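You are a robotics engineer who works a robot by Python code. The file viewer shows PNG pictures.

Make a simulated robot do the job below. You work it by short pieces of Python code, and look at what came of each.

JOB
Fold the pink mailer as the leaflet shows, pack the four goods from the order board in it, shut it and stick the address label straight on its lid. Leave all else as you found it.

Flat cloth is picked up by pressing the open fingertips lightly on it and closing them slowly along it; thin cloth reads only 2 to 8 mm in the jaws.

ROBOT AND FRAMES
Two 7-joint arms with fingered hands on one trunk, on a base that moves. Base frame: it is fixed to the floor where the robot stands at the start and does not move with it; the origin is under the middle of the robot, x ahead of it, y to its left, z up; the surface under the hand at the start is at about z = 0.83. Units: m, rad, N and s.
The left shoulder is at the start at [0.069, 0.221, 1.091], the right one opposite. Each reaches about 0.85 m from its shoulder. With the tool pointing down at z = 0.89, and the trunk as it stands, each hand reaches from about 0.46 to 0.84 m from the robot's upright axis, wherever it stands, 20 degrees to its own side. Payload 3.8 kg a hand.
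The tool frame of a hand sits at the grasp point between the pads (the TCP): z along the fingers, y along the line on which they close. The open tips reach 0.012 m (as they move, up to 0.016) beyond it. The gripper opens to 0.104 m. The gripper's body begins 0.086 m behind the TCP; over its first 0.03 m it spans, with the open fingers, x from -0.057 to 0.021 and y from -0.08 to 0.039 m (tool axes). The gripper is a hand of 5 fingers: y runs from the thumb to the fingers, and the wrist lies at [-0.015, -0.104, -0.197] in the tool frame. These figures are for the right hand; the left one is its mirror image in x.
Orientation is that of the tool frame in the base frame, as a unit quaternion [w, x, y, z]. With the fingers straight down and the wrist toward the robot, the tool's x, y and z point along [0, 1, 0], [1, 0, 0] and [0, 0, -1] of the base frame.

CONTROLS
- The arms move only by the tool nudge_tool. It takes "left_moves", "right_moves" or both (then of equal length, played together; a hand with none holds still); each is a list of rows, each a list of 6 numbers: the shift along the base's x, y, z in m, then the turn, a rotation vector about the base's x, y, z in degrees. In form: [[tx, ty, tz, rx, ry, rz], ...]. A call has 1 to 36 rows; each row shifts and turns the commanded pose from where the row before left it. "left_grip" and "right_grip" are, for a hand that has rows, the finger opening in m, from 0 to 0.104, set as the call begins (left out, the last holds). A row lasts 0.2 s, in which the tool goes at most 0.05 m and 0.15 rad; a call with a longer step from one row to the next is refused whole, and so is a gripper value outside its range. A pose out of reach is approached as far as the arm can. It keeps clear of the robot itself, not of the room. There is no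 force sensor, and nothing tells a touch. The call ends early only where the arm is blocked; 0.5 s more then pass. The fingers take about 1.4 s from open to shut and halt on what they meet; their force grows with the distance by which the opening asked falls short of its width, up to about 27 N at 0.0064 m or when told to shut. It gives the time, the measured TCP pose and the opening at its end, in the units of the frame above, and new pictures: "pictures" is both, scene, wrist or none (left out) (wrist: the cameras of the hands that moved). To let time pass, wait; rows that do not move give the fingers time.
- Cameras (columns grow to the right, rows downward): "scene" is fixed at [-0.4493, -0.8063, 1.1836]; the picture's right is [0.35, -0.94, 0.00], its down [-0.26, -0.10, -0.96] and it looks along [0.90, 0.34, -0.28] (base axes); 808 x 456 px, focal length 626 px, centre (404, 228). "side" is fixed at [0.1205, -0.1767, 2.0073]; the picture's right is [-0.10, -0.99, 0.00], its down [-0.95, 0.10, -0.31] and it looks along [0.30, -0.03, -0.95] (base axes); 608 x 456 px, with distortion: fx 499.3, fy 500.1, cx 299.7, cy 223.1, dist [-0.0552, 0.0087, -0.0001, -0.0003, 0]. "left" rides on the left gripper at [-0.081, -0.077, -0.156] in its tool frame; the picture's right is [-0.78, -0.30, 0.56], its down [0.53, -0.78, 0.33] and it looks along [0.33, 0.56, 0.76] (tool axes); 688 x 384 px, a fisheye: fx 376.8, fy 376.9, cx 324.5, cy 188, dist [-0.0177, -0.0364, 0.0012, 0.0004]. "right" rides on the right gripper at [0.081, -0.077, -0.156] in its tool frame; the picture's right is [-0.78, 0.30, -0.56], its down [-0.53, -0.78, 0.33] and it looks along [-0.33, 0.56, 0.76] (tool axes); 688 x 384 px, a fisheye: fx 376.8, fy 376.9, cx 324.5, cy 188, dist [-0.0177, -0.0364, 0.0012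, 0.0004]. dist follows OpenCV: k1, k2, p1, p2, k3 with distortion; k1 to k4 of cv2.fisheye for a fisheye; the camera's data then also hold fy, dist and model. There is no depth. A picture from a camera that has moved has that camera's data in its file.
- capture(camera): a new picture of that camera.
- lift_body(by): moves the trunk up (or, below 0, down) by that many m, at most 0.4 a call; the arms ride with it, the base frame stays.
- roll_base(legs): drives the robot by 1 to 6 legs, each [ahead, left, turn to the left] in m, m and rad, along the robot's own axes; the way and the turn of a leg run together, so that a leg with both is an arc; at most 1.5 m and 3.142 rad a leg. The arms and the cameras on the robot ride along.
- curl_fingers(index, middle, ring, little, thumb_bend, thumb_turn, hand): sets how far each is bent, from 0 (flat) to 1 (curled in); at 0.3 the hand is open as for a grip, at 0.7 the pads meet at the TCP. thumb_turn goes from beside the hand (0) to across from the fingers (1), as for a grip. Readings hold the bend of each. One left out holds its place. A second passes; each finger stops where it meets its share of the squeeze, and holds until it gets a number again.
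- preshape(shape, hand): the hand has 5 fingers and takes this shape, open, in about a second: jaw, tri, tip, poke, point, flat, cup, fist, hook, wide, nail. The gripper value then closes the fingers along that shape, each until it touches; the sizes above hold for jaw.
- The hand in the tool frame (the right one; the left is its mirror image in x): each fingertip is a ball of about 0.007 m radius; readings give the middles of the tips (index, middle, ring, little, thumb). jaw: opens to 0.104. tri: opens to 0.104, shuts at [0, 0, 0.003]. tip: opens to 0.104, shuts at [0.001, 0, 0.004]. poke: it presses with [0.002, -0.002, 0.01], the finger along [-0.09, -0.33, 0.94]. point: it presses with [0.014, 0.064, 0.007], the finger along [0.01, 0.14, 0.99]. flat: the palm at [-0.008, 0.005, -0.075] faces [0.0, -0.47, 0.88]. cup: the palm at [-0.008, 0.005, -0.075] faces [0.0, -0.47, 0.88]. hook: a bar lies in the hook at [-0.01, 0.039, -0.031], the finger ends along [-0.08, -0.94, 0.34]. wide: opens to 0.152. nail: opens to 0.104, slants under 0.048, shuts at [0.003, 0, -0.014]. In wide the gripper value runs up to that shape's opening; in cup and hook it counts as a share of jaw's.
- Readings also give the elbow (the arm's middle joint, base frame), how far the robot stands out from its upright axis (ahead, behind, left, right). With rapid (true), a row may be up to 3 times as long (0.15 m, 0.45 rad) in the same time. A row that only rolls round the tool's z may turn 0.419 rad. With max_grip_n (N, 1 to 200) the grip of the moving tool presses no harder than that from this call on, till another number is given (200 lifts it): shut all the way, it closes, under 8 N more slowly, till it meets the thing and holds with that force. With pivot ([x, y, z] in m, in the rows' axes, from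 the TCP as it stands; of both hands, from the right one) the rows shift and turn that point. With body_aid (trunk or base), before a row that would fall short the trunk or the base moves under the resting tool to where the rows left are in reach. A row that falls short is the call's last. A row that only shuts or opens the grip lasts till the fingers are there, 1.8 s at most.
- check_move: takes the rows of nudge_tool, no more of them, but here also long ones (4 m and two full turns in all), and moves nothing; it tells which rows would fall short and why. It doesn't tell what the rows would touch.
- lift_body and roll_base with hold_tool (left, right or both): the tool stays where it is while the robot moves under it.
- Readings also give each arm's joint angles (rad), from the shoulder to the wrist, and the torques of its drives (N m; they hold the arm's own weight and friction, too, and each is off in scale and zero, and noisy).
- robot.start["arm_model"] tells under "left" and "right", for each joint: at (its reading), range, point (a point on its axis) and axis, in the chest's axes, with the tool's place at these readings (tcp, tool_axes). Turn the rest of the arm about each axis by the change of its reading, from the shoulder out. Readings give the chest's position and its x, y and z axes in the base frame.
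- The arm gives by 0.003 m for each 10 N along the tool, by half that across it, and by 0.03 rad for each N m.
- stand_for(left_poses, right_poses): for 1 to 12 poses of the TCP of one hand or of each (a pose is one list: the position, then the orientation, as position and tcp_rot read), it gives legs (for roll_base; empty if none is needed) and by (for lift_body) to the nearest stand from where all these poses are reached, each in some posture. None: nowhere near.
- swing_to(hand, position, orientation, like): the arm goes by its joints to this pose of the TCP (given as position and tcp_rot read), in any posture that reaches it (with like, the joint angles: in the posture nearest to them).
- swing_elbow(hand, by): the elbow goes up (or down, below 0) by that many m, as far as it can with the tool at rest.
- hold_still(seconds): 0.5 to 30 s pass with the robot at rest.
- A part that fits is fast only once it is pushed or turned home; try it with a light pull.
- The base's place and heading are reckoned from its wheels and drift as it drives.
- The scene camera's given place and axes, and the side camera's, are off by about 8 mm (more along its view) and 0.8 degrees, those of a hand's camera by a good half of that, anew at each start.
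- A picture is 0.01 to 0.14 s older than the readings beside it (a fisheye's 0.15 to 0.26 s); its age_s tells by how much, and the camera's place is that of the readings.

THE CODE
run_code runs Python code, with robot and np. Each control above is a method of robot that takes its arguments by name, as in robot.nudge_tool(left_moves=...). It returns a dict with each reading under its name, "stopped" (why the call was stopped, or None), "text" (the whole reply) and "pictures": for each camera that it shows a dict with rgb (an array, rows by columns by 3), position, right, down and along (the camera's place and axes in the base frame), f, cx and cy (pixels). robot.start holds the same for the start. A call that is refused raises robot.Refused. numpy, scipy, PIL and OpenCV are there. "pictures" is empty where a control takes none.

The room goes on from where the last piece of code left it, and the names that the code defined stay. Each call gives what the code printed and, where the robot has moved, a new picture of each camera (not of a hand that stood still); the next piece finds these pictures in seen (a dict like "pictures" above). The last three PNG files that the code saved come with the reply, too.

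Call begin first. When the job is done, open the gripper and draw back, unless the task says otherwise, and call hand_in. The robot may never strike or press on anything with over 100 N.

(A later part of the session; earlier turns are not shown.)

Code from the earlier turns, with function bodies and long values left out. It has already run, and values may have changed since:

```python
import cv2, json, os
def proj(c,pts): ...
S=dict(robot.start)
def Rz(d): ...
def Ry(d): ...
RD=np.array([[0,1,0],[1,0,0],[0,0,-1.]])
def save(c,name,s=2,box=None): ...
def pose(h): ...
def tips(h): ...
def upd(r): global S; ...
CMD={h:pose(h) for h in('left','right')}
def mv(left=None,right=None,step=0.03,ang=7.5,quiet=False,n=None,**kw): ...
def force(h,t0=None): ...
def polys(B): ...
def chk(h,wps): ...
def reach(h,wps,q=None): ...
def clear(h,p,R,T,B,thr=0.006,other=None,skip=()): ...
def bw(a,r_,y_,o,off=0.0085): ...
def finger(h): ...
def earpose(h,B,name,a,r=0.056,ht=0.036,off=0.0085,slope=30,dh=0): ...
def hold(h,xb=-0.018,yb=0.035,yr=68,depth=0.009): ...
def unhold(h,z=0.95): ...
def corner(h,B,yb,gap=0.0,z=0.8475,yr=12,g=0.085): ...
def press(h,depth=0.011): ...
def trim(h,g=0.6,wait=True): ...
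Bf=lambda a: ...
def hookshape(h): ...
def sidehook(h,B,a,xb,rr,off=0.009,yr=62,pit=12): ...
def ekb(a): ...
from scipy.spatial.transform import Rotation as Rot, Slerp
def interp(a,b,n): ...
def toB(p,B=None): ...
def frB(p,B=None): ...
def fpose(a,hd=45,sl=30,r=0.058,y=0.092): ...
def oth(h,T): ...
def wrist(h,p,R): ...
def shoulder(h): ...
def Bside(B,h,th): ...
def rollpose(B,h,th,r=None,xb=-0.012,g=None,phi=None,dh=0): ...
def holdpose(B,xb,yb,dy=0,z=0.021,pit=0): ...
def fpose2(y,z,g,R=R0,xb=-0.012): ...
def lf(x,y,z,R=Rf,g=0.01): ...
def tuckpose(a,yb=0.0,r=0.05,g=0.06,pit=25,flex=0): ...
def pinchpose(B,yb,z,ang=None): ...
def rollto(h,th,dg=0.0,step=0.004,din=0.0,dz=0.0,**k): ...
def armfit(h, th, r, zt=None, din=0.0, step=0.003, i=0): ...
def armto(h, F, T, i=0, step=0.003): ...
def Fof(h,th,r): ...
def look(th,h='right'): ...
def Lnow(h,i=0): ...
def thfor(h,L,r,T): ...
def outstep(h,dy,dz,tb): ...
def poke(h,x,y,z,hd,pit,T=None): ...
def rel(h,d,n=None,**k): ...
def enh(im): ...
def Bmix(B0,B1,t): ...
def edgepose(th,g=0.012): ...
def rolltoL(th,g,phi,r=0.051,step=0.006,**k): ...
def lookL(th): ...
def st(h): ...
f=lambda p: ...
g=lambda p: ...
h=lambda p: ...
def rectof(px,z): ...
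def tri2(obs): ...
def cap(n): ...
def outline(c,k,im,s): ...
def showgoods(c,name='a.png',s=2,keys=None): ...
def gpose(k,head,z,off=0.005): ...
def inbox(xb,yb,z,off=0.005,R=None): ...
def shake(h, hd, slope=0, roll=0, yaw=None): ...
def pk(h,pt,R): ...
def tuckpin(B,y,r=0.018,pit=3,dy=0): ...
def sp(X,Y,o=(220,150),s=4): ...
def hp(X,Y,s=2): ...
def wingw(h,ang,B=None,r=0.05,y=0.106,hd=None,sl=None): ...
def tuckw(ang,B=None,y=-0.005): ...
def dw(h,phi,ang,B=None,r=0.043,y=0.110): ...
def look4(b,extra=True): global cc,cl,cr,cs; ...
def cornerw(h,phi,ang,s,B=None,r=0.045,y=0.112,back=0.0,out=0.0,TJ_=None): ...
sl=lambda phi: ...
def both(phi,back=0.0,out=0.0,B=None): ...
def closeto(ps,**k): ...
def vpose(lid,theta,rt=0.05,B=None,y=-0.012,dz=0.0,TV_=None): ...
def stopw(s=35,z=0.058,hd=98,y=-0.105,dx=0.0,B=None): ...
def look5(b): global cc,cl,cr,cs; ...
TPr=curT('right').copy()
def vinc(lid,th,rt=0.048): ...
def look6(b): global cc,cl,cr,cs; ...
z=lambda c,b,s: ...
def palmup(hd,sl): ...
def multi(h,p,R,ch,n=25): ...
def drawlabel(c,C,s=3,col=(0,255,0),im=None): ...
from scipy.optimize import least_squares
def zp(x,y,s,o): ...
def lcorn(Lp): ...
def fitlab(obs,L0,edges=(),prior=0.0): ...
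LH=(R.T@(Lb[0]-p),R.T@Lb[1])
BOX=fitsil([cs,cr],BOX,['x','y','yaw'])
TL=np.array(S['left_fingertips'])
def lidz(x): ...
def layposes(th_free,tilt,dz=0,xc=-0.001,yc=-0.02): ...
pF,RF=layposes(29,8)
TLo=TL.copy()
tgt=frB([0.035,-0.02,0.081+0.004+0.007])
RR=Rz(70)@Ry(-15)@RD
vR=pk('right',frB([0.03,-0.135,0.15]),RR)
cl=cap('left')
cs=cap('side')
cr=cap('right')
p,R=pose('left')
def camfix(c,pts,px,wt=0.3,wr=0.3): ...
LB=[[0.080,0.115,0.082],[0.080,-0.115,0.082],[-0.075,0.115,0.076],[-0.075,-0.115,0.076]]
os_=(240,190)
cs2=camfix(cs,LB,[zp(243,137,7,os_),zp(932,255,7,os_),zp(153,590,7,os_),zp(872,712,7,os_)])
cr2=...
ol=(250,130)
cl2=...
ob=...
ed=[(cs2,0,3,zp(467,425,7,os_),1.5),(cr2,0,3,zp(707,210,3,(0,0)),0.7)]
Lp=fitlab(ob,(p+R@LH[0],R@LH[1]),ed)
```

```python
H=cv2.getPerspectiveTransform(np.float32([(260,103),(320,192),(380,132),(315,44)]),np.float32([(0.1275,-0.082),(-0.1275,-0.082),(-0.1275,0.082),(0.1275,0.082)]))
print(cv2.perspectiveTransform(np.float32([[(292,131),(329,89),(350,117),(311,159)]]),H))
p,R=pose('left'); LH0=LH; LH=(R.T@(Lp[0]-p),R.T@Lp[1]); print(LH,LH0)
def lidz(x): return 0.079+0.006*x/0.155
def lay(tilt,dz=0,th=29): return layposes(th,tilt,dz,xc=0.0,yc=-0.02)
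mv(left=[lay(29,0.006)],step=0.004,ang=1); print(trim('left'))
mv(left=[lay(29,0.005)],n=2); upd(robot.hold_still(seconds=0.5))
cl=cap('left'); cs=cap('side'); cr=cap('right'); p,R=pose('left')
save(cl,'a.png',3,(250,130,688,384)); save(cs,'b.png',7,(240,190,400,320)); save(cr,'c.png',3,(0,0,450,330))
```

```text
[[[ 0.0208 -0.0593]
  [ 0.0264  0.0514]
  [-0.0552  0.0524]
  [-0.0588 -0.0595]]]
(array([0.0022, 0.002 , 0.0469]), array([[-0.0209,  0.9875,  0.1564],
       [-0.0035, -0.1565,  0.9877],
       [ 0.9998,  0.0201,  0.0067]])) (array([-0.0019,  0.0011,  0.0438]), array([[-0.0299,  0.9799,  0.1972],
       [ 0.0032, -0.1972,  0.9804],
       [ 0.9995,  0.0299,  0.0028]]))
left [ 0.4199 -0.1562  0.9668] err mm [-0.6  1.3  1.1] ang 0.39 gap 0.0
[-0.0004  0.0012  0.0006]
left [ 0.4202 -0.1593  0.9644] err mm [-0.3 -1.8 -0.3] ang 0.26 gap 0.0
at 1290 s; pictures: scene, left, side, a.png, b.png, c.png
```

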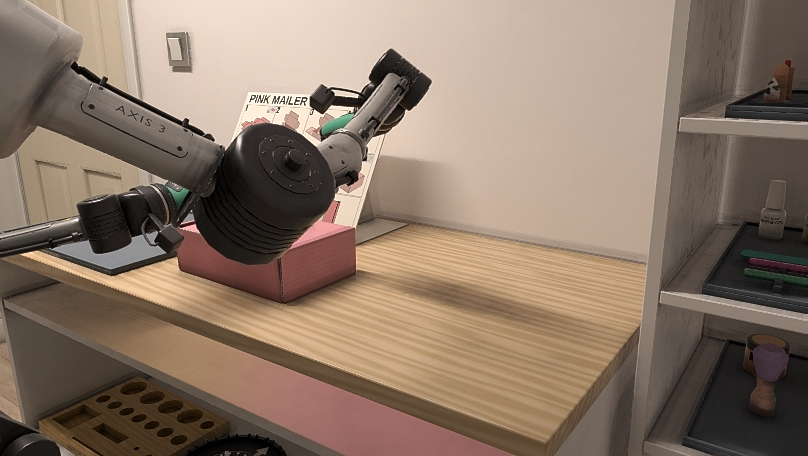

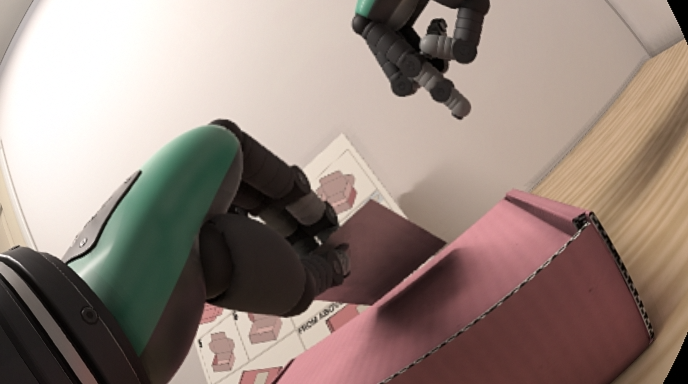

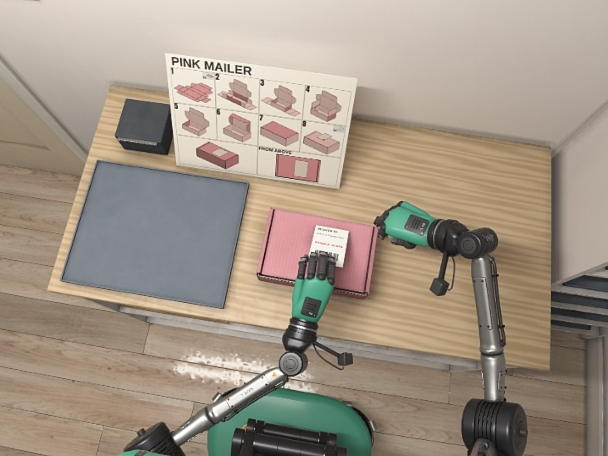

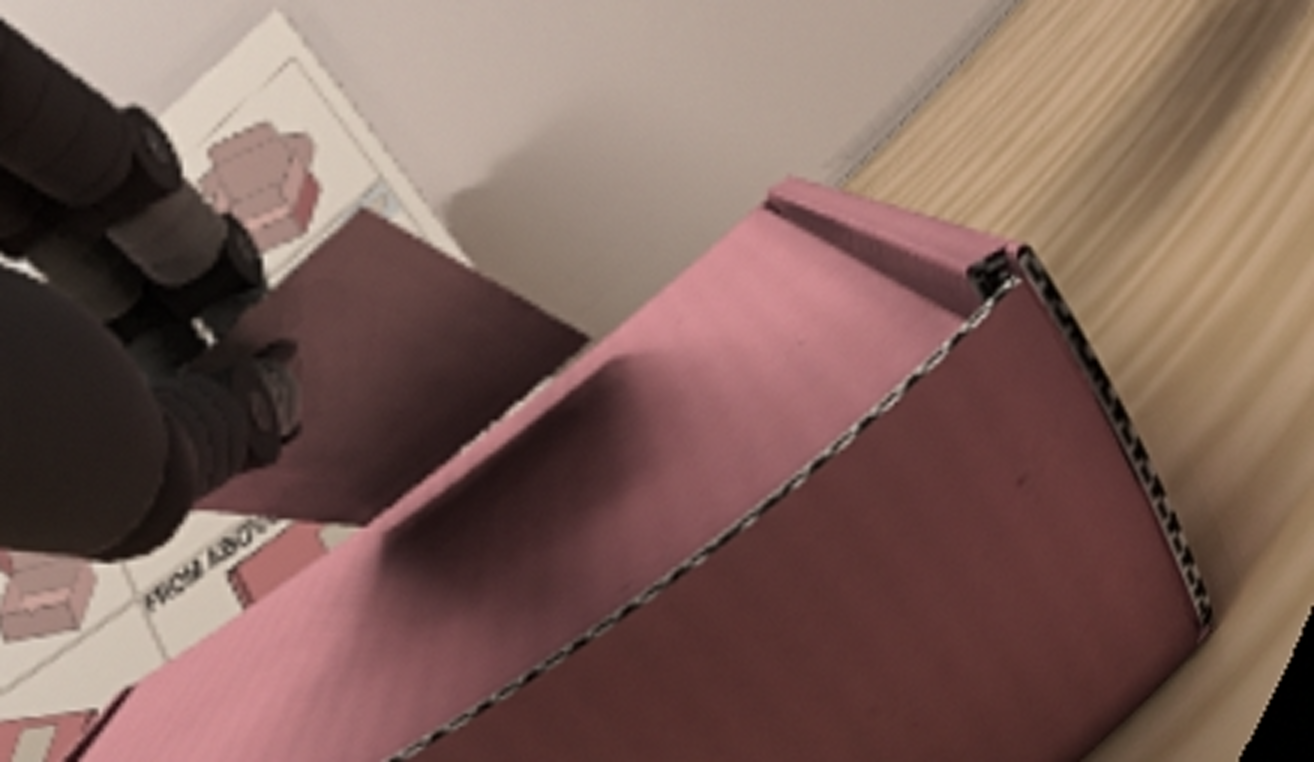

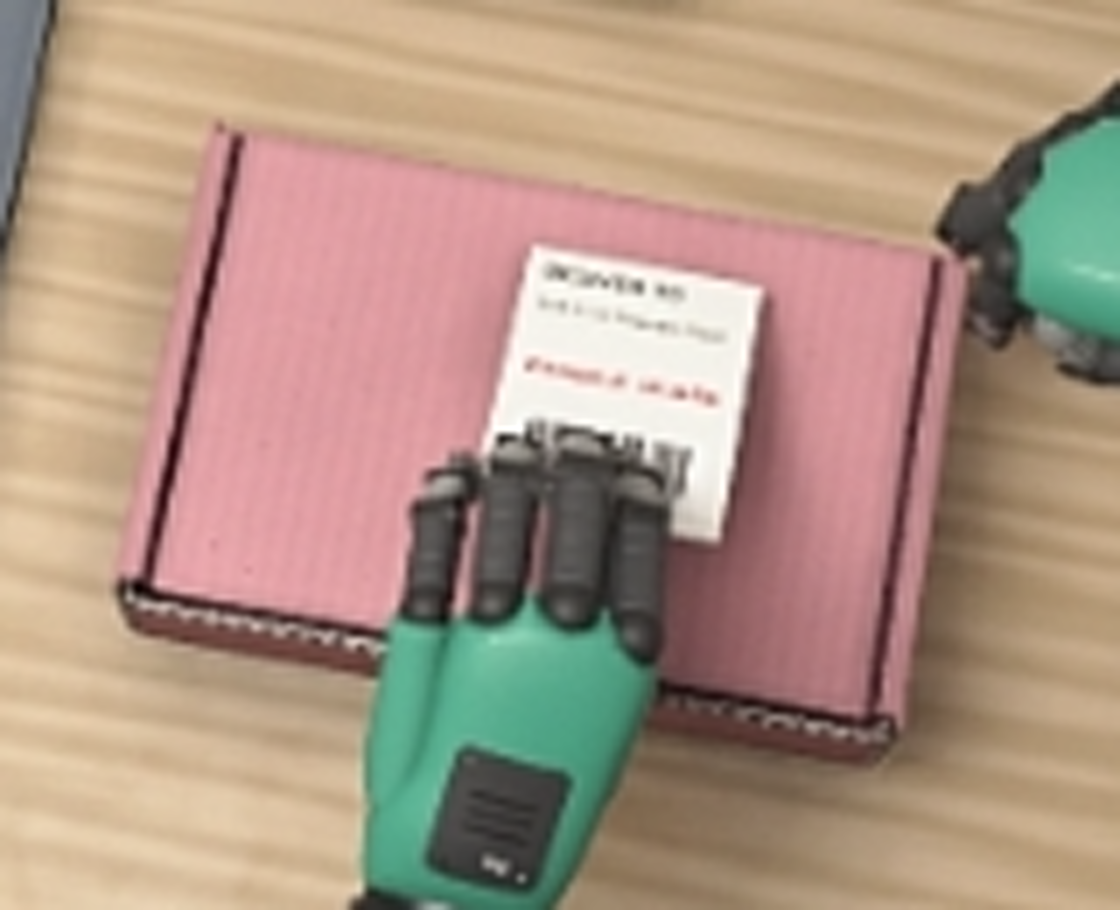

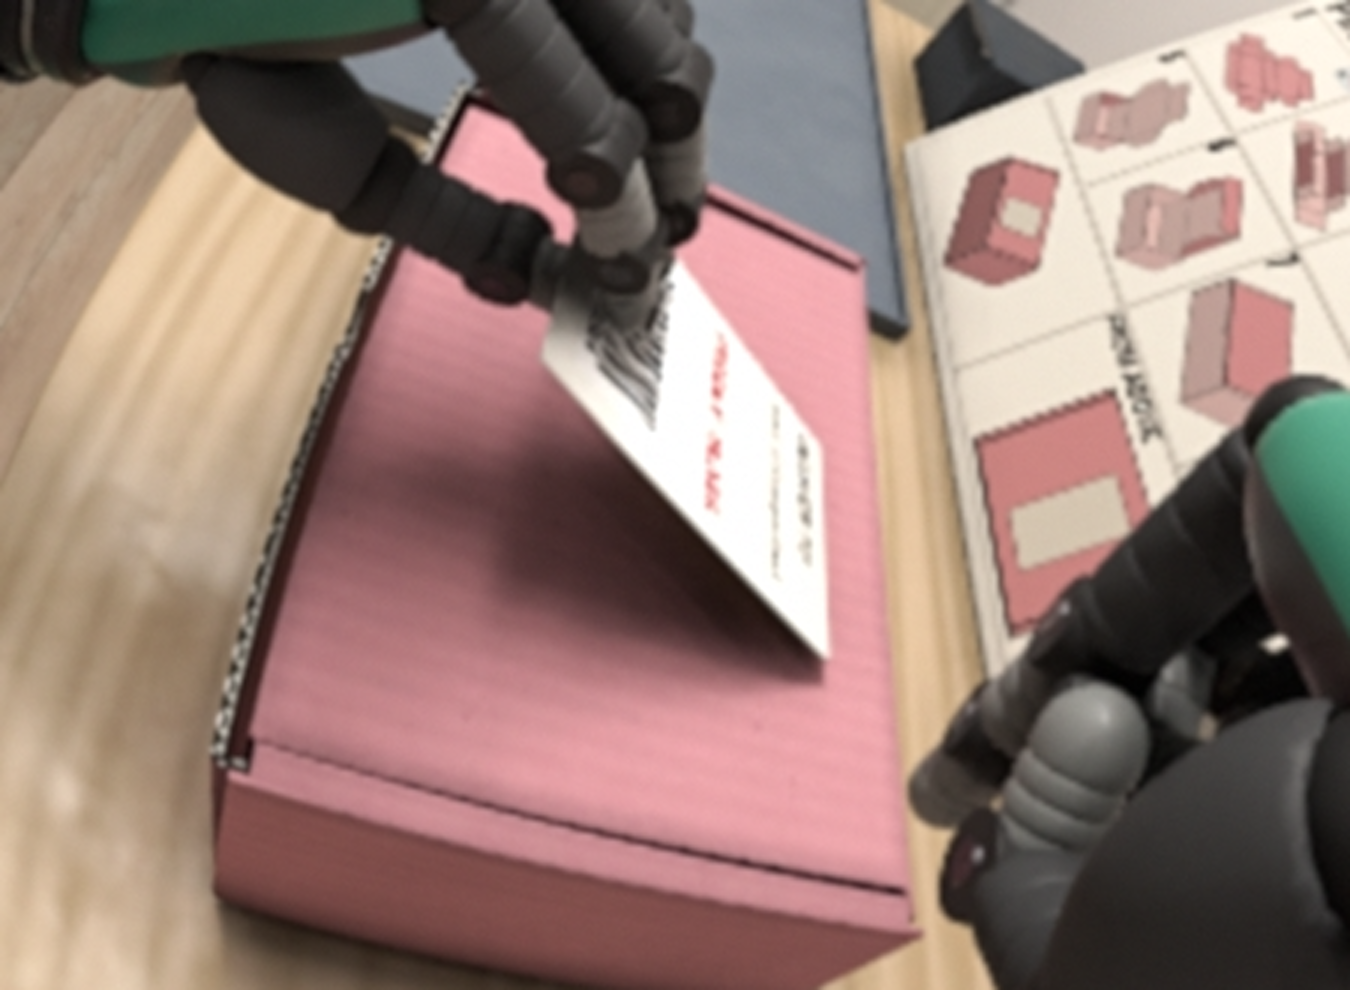

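```python
def lrep(ps,pr,es=None,er=None,L0=None):
    ob=[(cs2,i,zp(*a,7,os_),1.5) for i,a in ps.items()]+[(cr2,i,zp(*a,3,(0,0)),0.7) for i,a in pr.items()]
    ed=([(cs2,0,3,zp(*es,7,os_),1.5)] if es else [])+([(cr2,0,3,zp(*er,3,(0,0)),0.7)] if er else [])
    L=fitlab(ob,L0 or Lp,ed); print(np.array([toB(c) for c in lcorn(L)]), Rot.from_matrix(Rz(-BOX['yaw'])@L[1]).as_euler('ZYX',degrees=True)); return L
Lp=lrep({0:(531,244),1:(765,287),2:(720,543)},{0:(821,443),1:(829,660),2:(541,355)},(484,445),(678,256))
```

```text
res [ 0.2  0.3 -0.8 -0.1  0.   0.5  0.3  0.5  0.1 -0.1  0.1 -0.1  0.3 -0.2]
centre [ 0.4617 -0.1576  0.9453] ypr [-3.5 29.2 -1.3]
[[ 0.0575  0.0152  0.0863]
 [ 0.0563 -0.0608  0.0877]
 [-0.0449 -0.0582  0.1443]
 [-0.0438  0.0178  0.1428]] [-1.4686 29.1647 -1.252 ]
at 1290 s; pictures: none, as the robot has not moved
```

```python
p,R=pose('left'); Lm=(R.T@(Lp[0]-p),R.T@Lp[1])
# blend the two measurements
LH=(0.3*LH[0]+0.7*Lm[0], Rot.from_matrix(np.array([LH[1],Lm[1]])).mean(weights=[0.3,0.7]).as_matrix())
def lay(tilt,dz=0,th=29): return layposes(th,tilt,dz,xc=-0.0005,yc=-0.019)
mv(left=[lay(29,0.004)],n=3); upd(robot.hold_still(seconds=0.5)); print(pose('left')[0]-CMD['left'][0])
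mv(left=[lay(29,0.0),lay(25),lay(21)],step=0.002); upd(robot.hold_still(seconds=0.5))
cl=cap('left'); cs=cap('side'); cr=cap('right'); p,R=pose('left'); print(p-CMD['left'][0],[toB(t) for t in tips('left')])
save(cl,'a.png',3,(250,130,688,384)); save(cs,'b.png',7,(240,190,400,320)); save(cr,'c.png',3,(0,0,450,330))
```

```text
left [ 0.4206 -0.1591  0.964 ] err mm [ 0.1 -1.7  1.3] ang 0.17 gap 0.0
[-0.0002 -0.0027  0.002 ]
left [ 0.4148 -0.1614  0.9477] err mm [ 0.1 -4.2  1.4] ang 0.15 gap 0.0
[ 0.     -0.004   0.0013] [array([-0.0344, -0.0334,  0.12  ]), array([-0.0341, -0.0169,  0.1205]), array([-0.0392, -0.0004,  0.1233]), array([-0.0471,  0.0139,  0.1328]), array([-0.0415, -0.0272,  0.112 ])]
at 1294 s; pictures: scene, left, side, a.png, b.png, c.png
```

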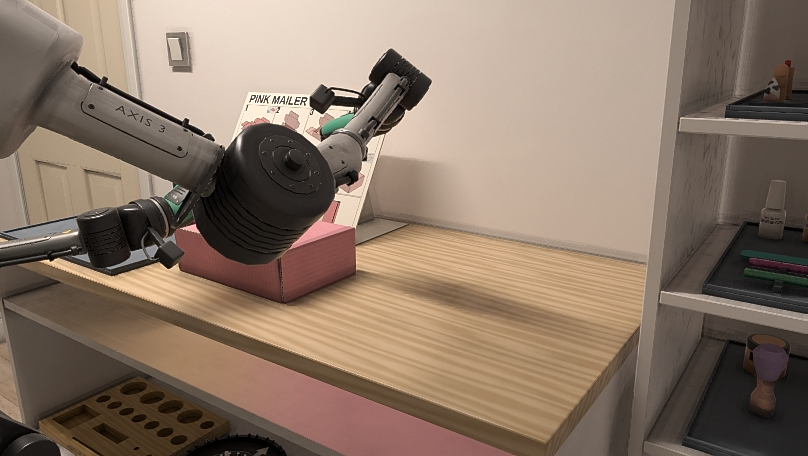

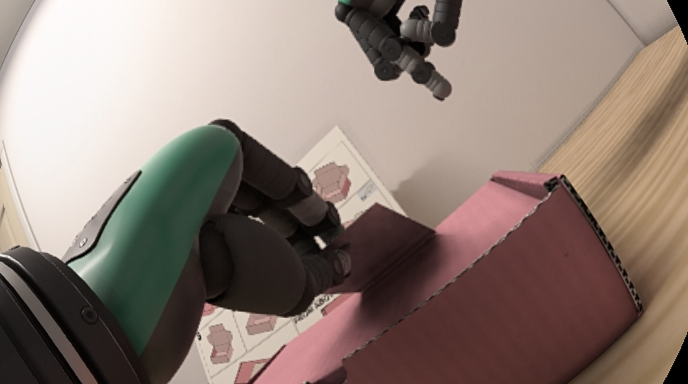

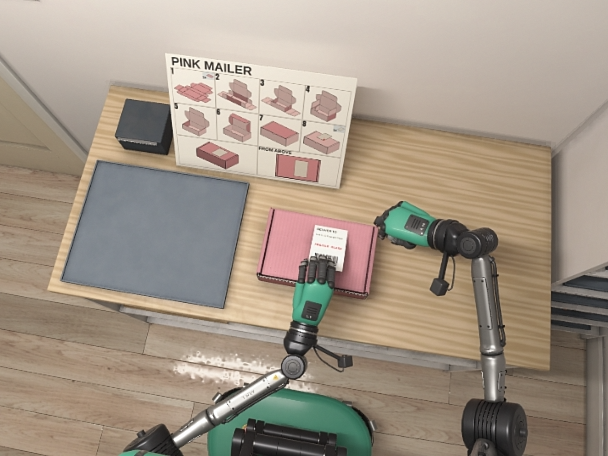

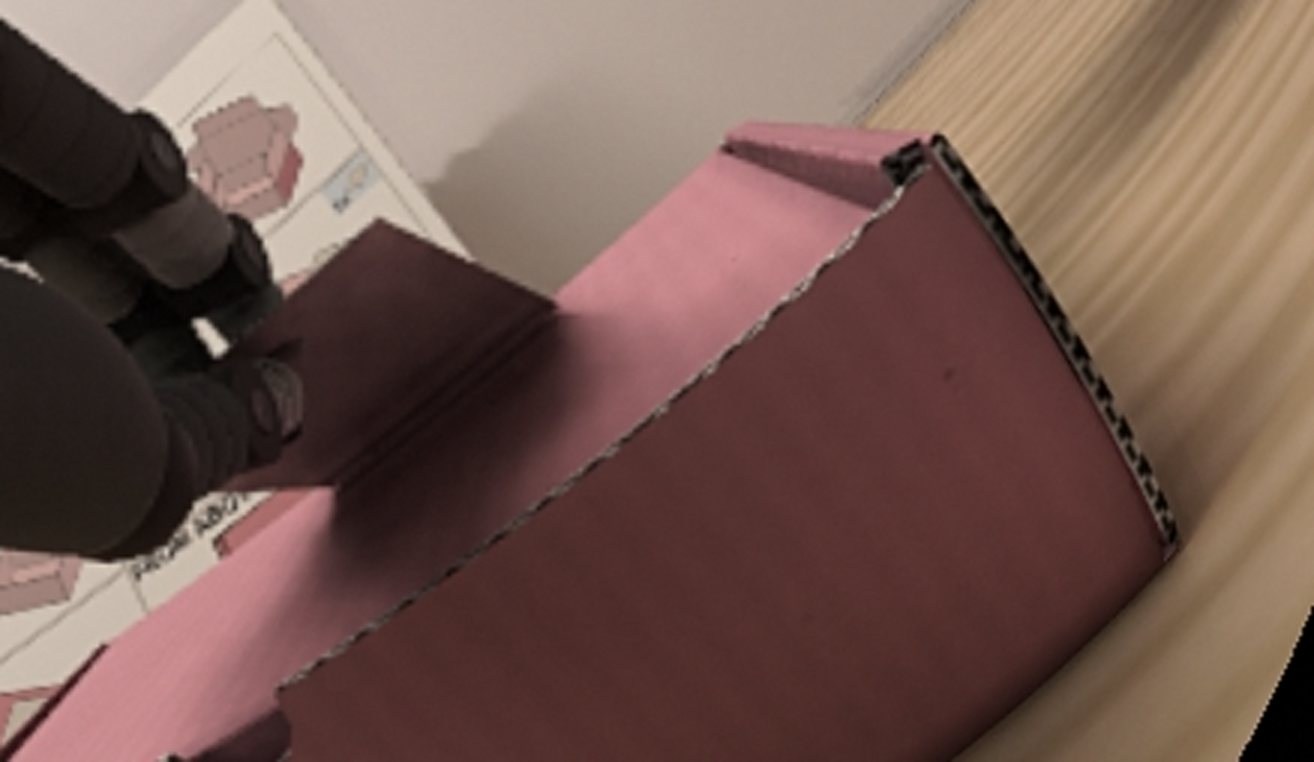

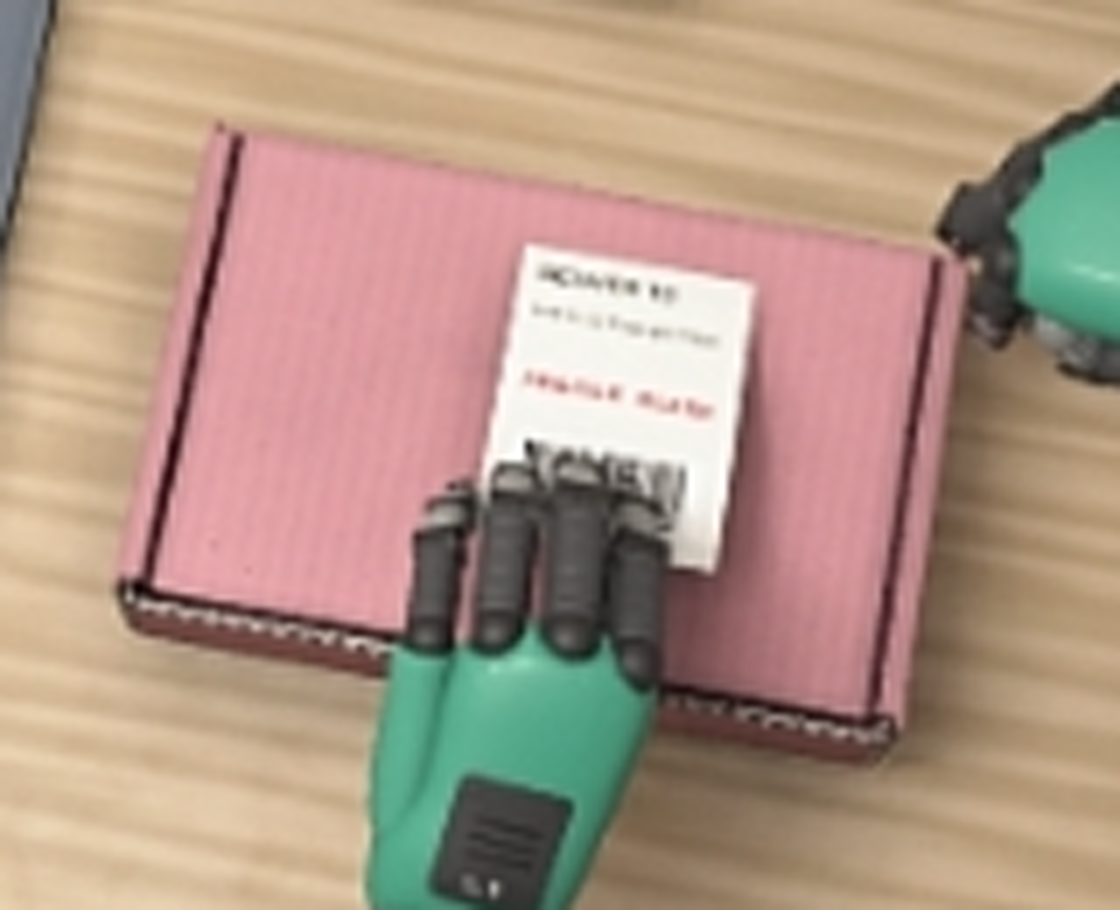

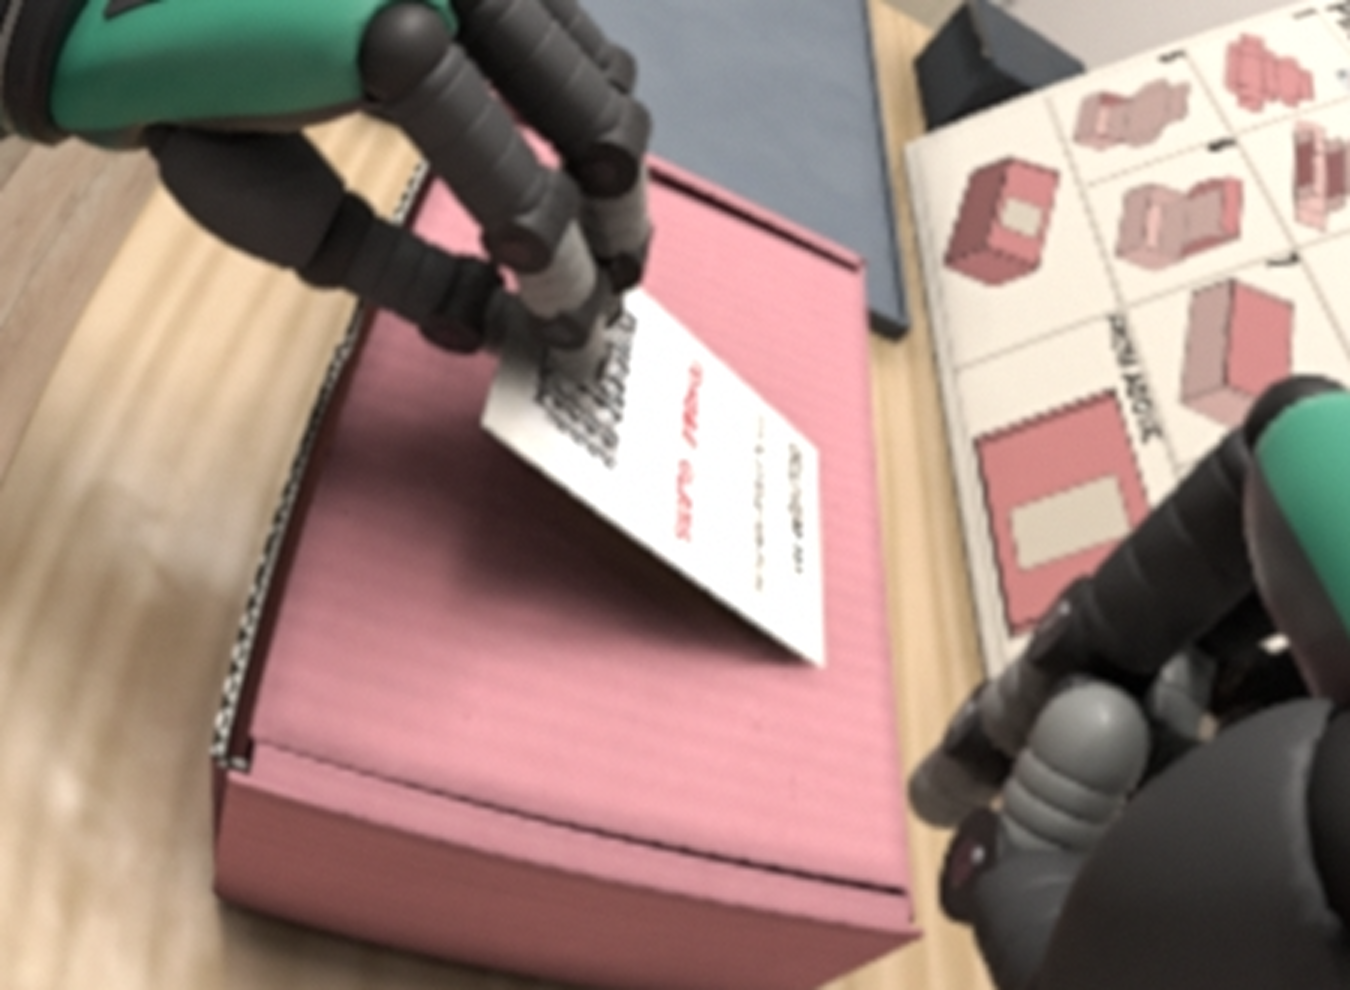

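```python
Lp=lrep({0:(525,244),1:(756,285),2:(713,573)},{0:(818,451),1:(823,667),2:(481,425)},(481,470),(640,289))
```

```text
res [-0.  -0.1 -0.7 -0.3  0.2  0.4  0.1  0.2  0.   0.3  0.  -0.3  0.3  0.1]
centre [ 0.4607 -0.1566  0.9313] ypr [-1.8 20.9  0.9]
[[ 0.0595  0.0177  0.0811]
 [ 0.0593 -0.0583  0.0801]
 [-0.049  -0.0587  0.1215]
 [-0.0489  0.0173  0.1226]] [ 0.2228 20.9421  0.8663]
at 1294 s; pictures: none, as the robot has not moved
```

```python
t0=force('left')
mv(left=[lay(18),lay(15),lay(12.5)],step=0.002); upd(robot.hold_still(seconds=0.5))
cl=cap('left'); cs=cap('side'); cr=cap('right'); p,R=pose('left'); print(p-CMD['left'][0],[toB(t) for t in tips('left')],force('left',t0))
print(clear('left',p,R,np.array(S['left_fingertips']),BOX,0.02))
save(cl,'a.png',3,(250,100,688,384)); save(cs,'b.png',7,(240,190,400,320)); save(cr,'c.png',3,(0,0,450,330))
```

```text
left [ 0.4099 -0.1577  0.9345] err mm [-0.6 -0.7  2.1] ang 0.28 gap 0.0
[-0.0006 -0.0007  0.0018] [array([-0.0404, -0.0307,  0.1077]), array([-0.039 , -0.0136,  0.1071]), array([-0.0441,  0.003 ,  0.1098]), array([-0.052 ,  0.0173,  0.1193]), array([-0.0454, -0.0235,  0.0972])] [ 2.6413 -1.426  -0.9009]
{'thumb/front': 13, 'middle_tip/lid': 19, 'ring_tip/lid': 17, 'thumb/lid': 16, 'thumb_tip/lid': 13, 'thumb/tuck': 18}
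at 1297 s; pictures: scene, left, side, a.png, b.png, c.png
```

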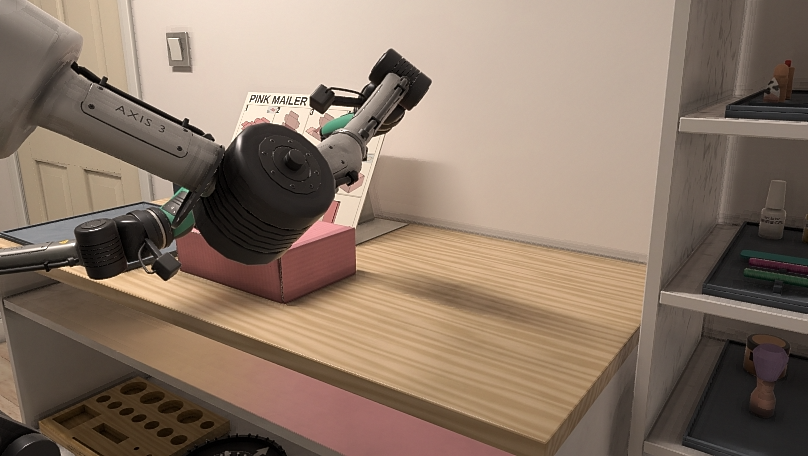

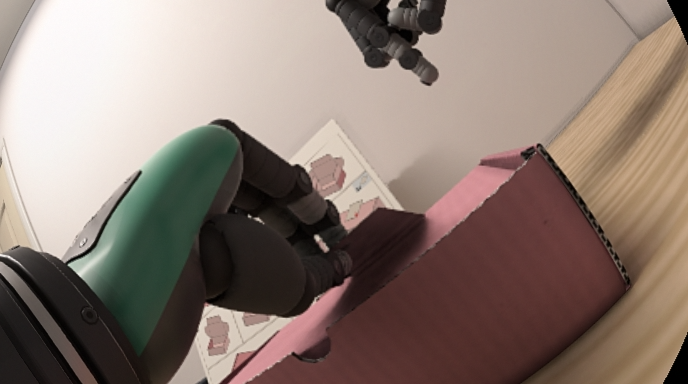

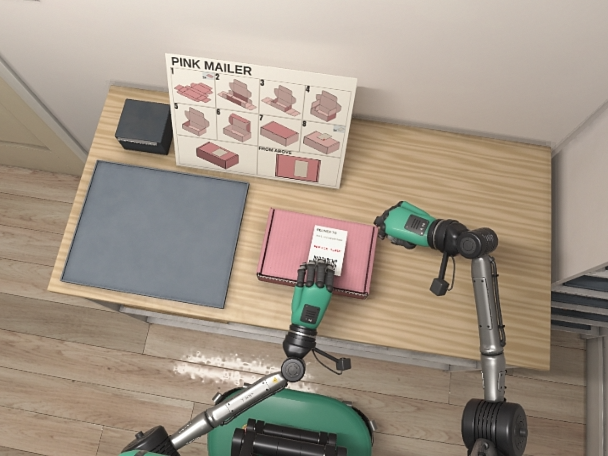

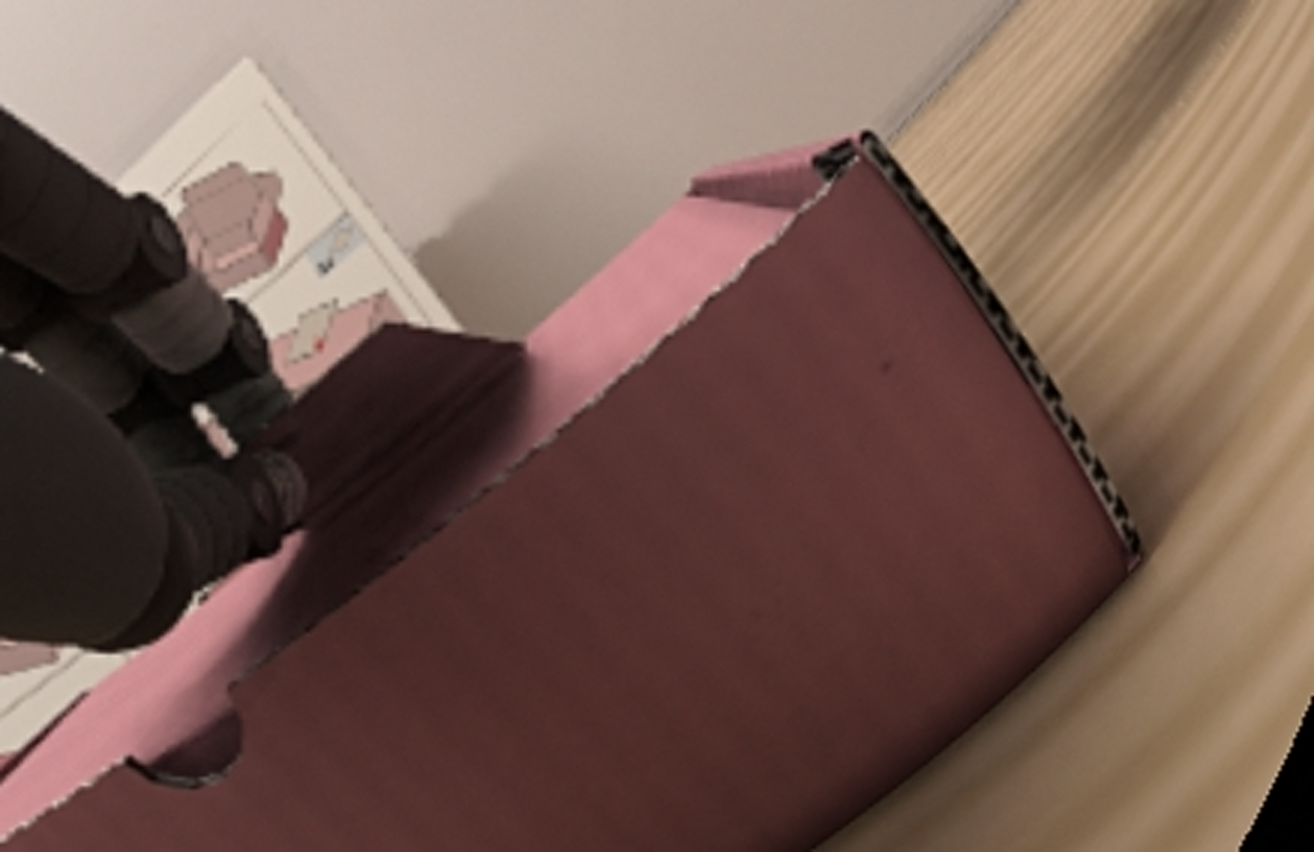

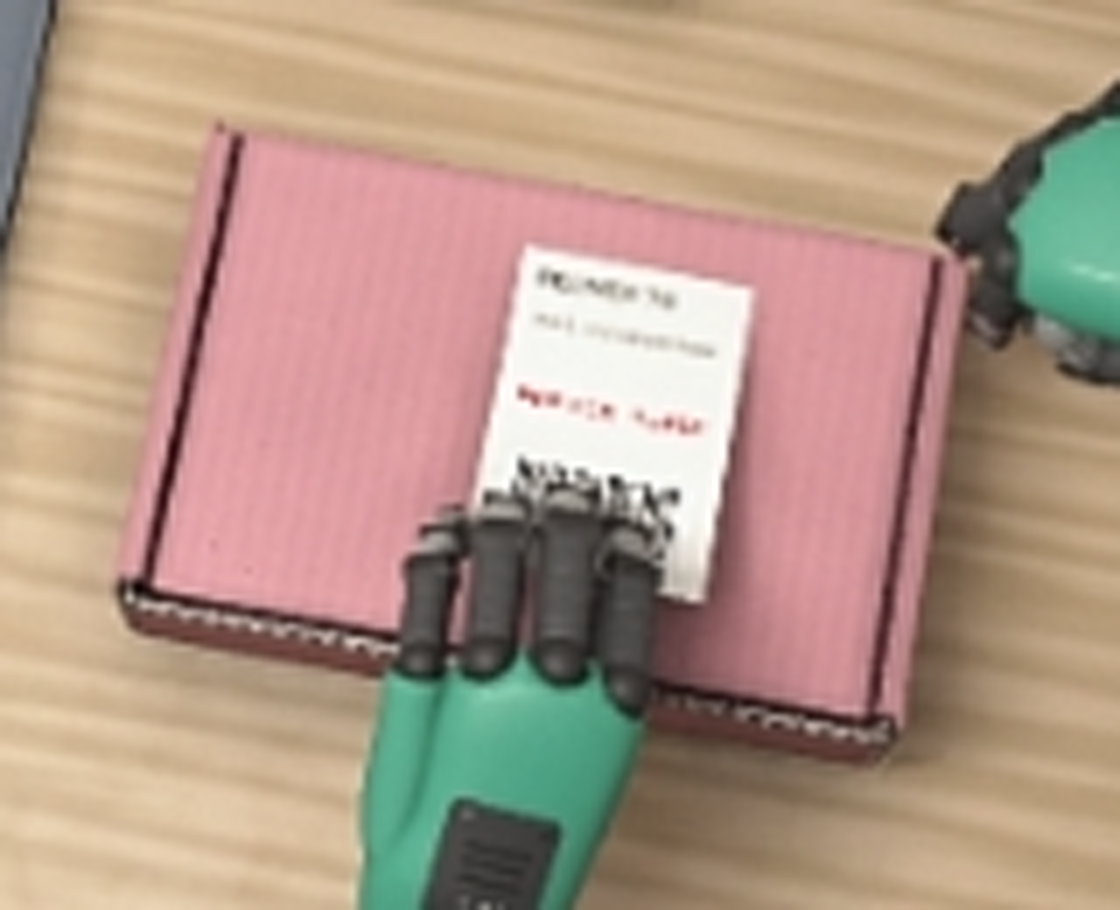

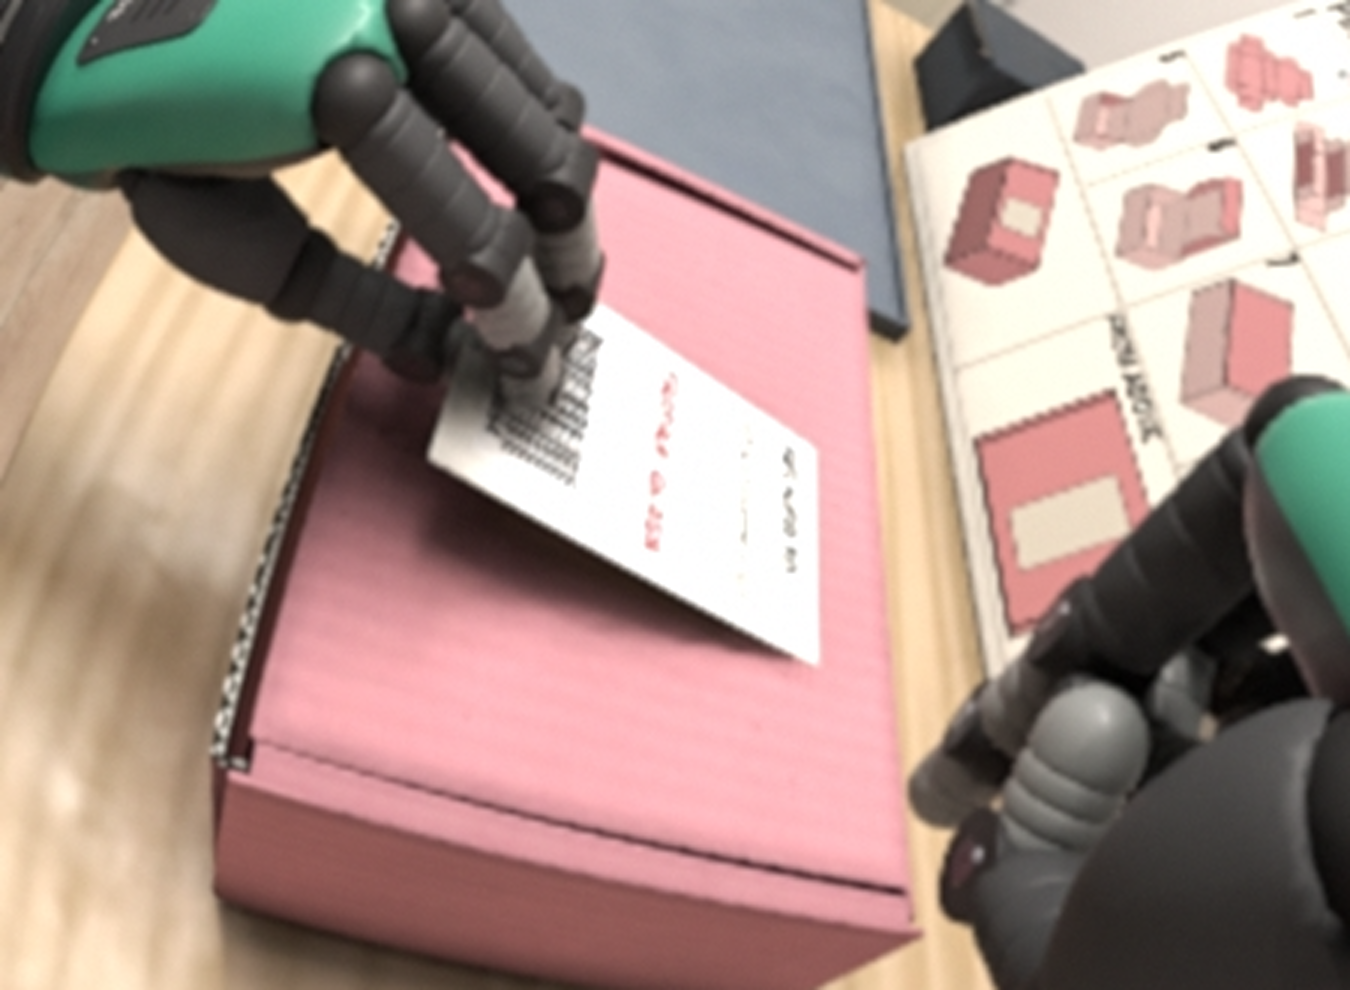

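```python
Lp=lrep({0:(525,244),1:(754,288),2:(700,604)},{0:(816,447),1:(820,664),2:(426,457)},(472,497),(603,306))
t0=force('left')
mv(left=[lay(10),lay(8)],step=0.002); upd(robot.hold_still(seconds=0.5))
cl=cap('left'); cs=cap('side'); cr=cap('right'); p,R=pose('left'); print(p-CMD['left'][0],[toB(t) for t in tips('left')],force('left',t0))
print(clear('left',p,R,np.array(S['left_fingertips']),BOX,0.012))
save(cl,'a.png',3,(250,100,688,384)); save(cs,'b.png',7,(240,190,400,320)); save(cr,'c.png',3,(0,0,450,330))
```

```text
res [-0.2  0.1 -0.5 -0.1  0.1  0.7  0.4  0.3 -0.   0.   0.3 -0.2  0.4  0.1]
centre [ 0.4569 -0.1554  0.9233] ypr [-2.6 11.6  0.7]
[[ 0.0587  0.0179  0.0821]
 [ 0.0577 -0.0581  0.0811]
 [-0.056  -0.0568  0.1045]
 [-0.0549  0.0191  0.1054]] [-0.6232 11.5968  0.7328]
left [ 0.409  -0.1582  0.9267] err mm [-0.2 -1.2  1.9] ang 0.21 gap 0.0
[-0.0001 -0.0012  0.0017] [array([-0.0412, -0.0311,  0.1   ]), array([-0.0398, -0.014 ,  0.0994]), array([-0.0453,  0.0028,  0.1007]), array([-0.0529,  0.0168,  0.1116]), array([-0.0462, -0.0239,  0.0895])] [0.5673 0.9468 0.9792]
{'thumb/front': 5, 'middle_tip/lid': 11, 'ring_tip/lid': 8, 'thumb/lid': 8, 'thumb_tip/lid': 5, 'thumb/tuck': 10}
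at 1299 s; pictures: scene, left, side, a.png, b.png, c.png
```

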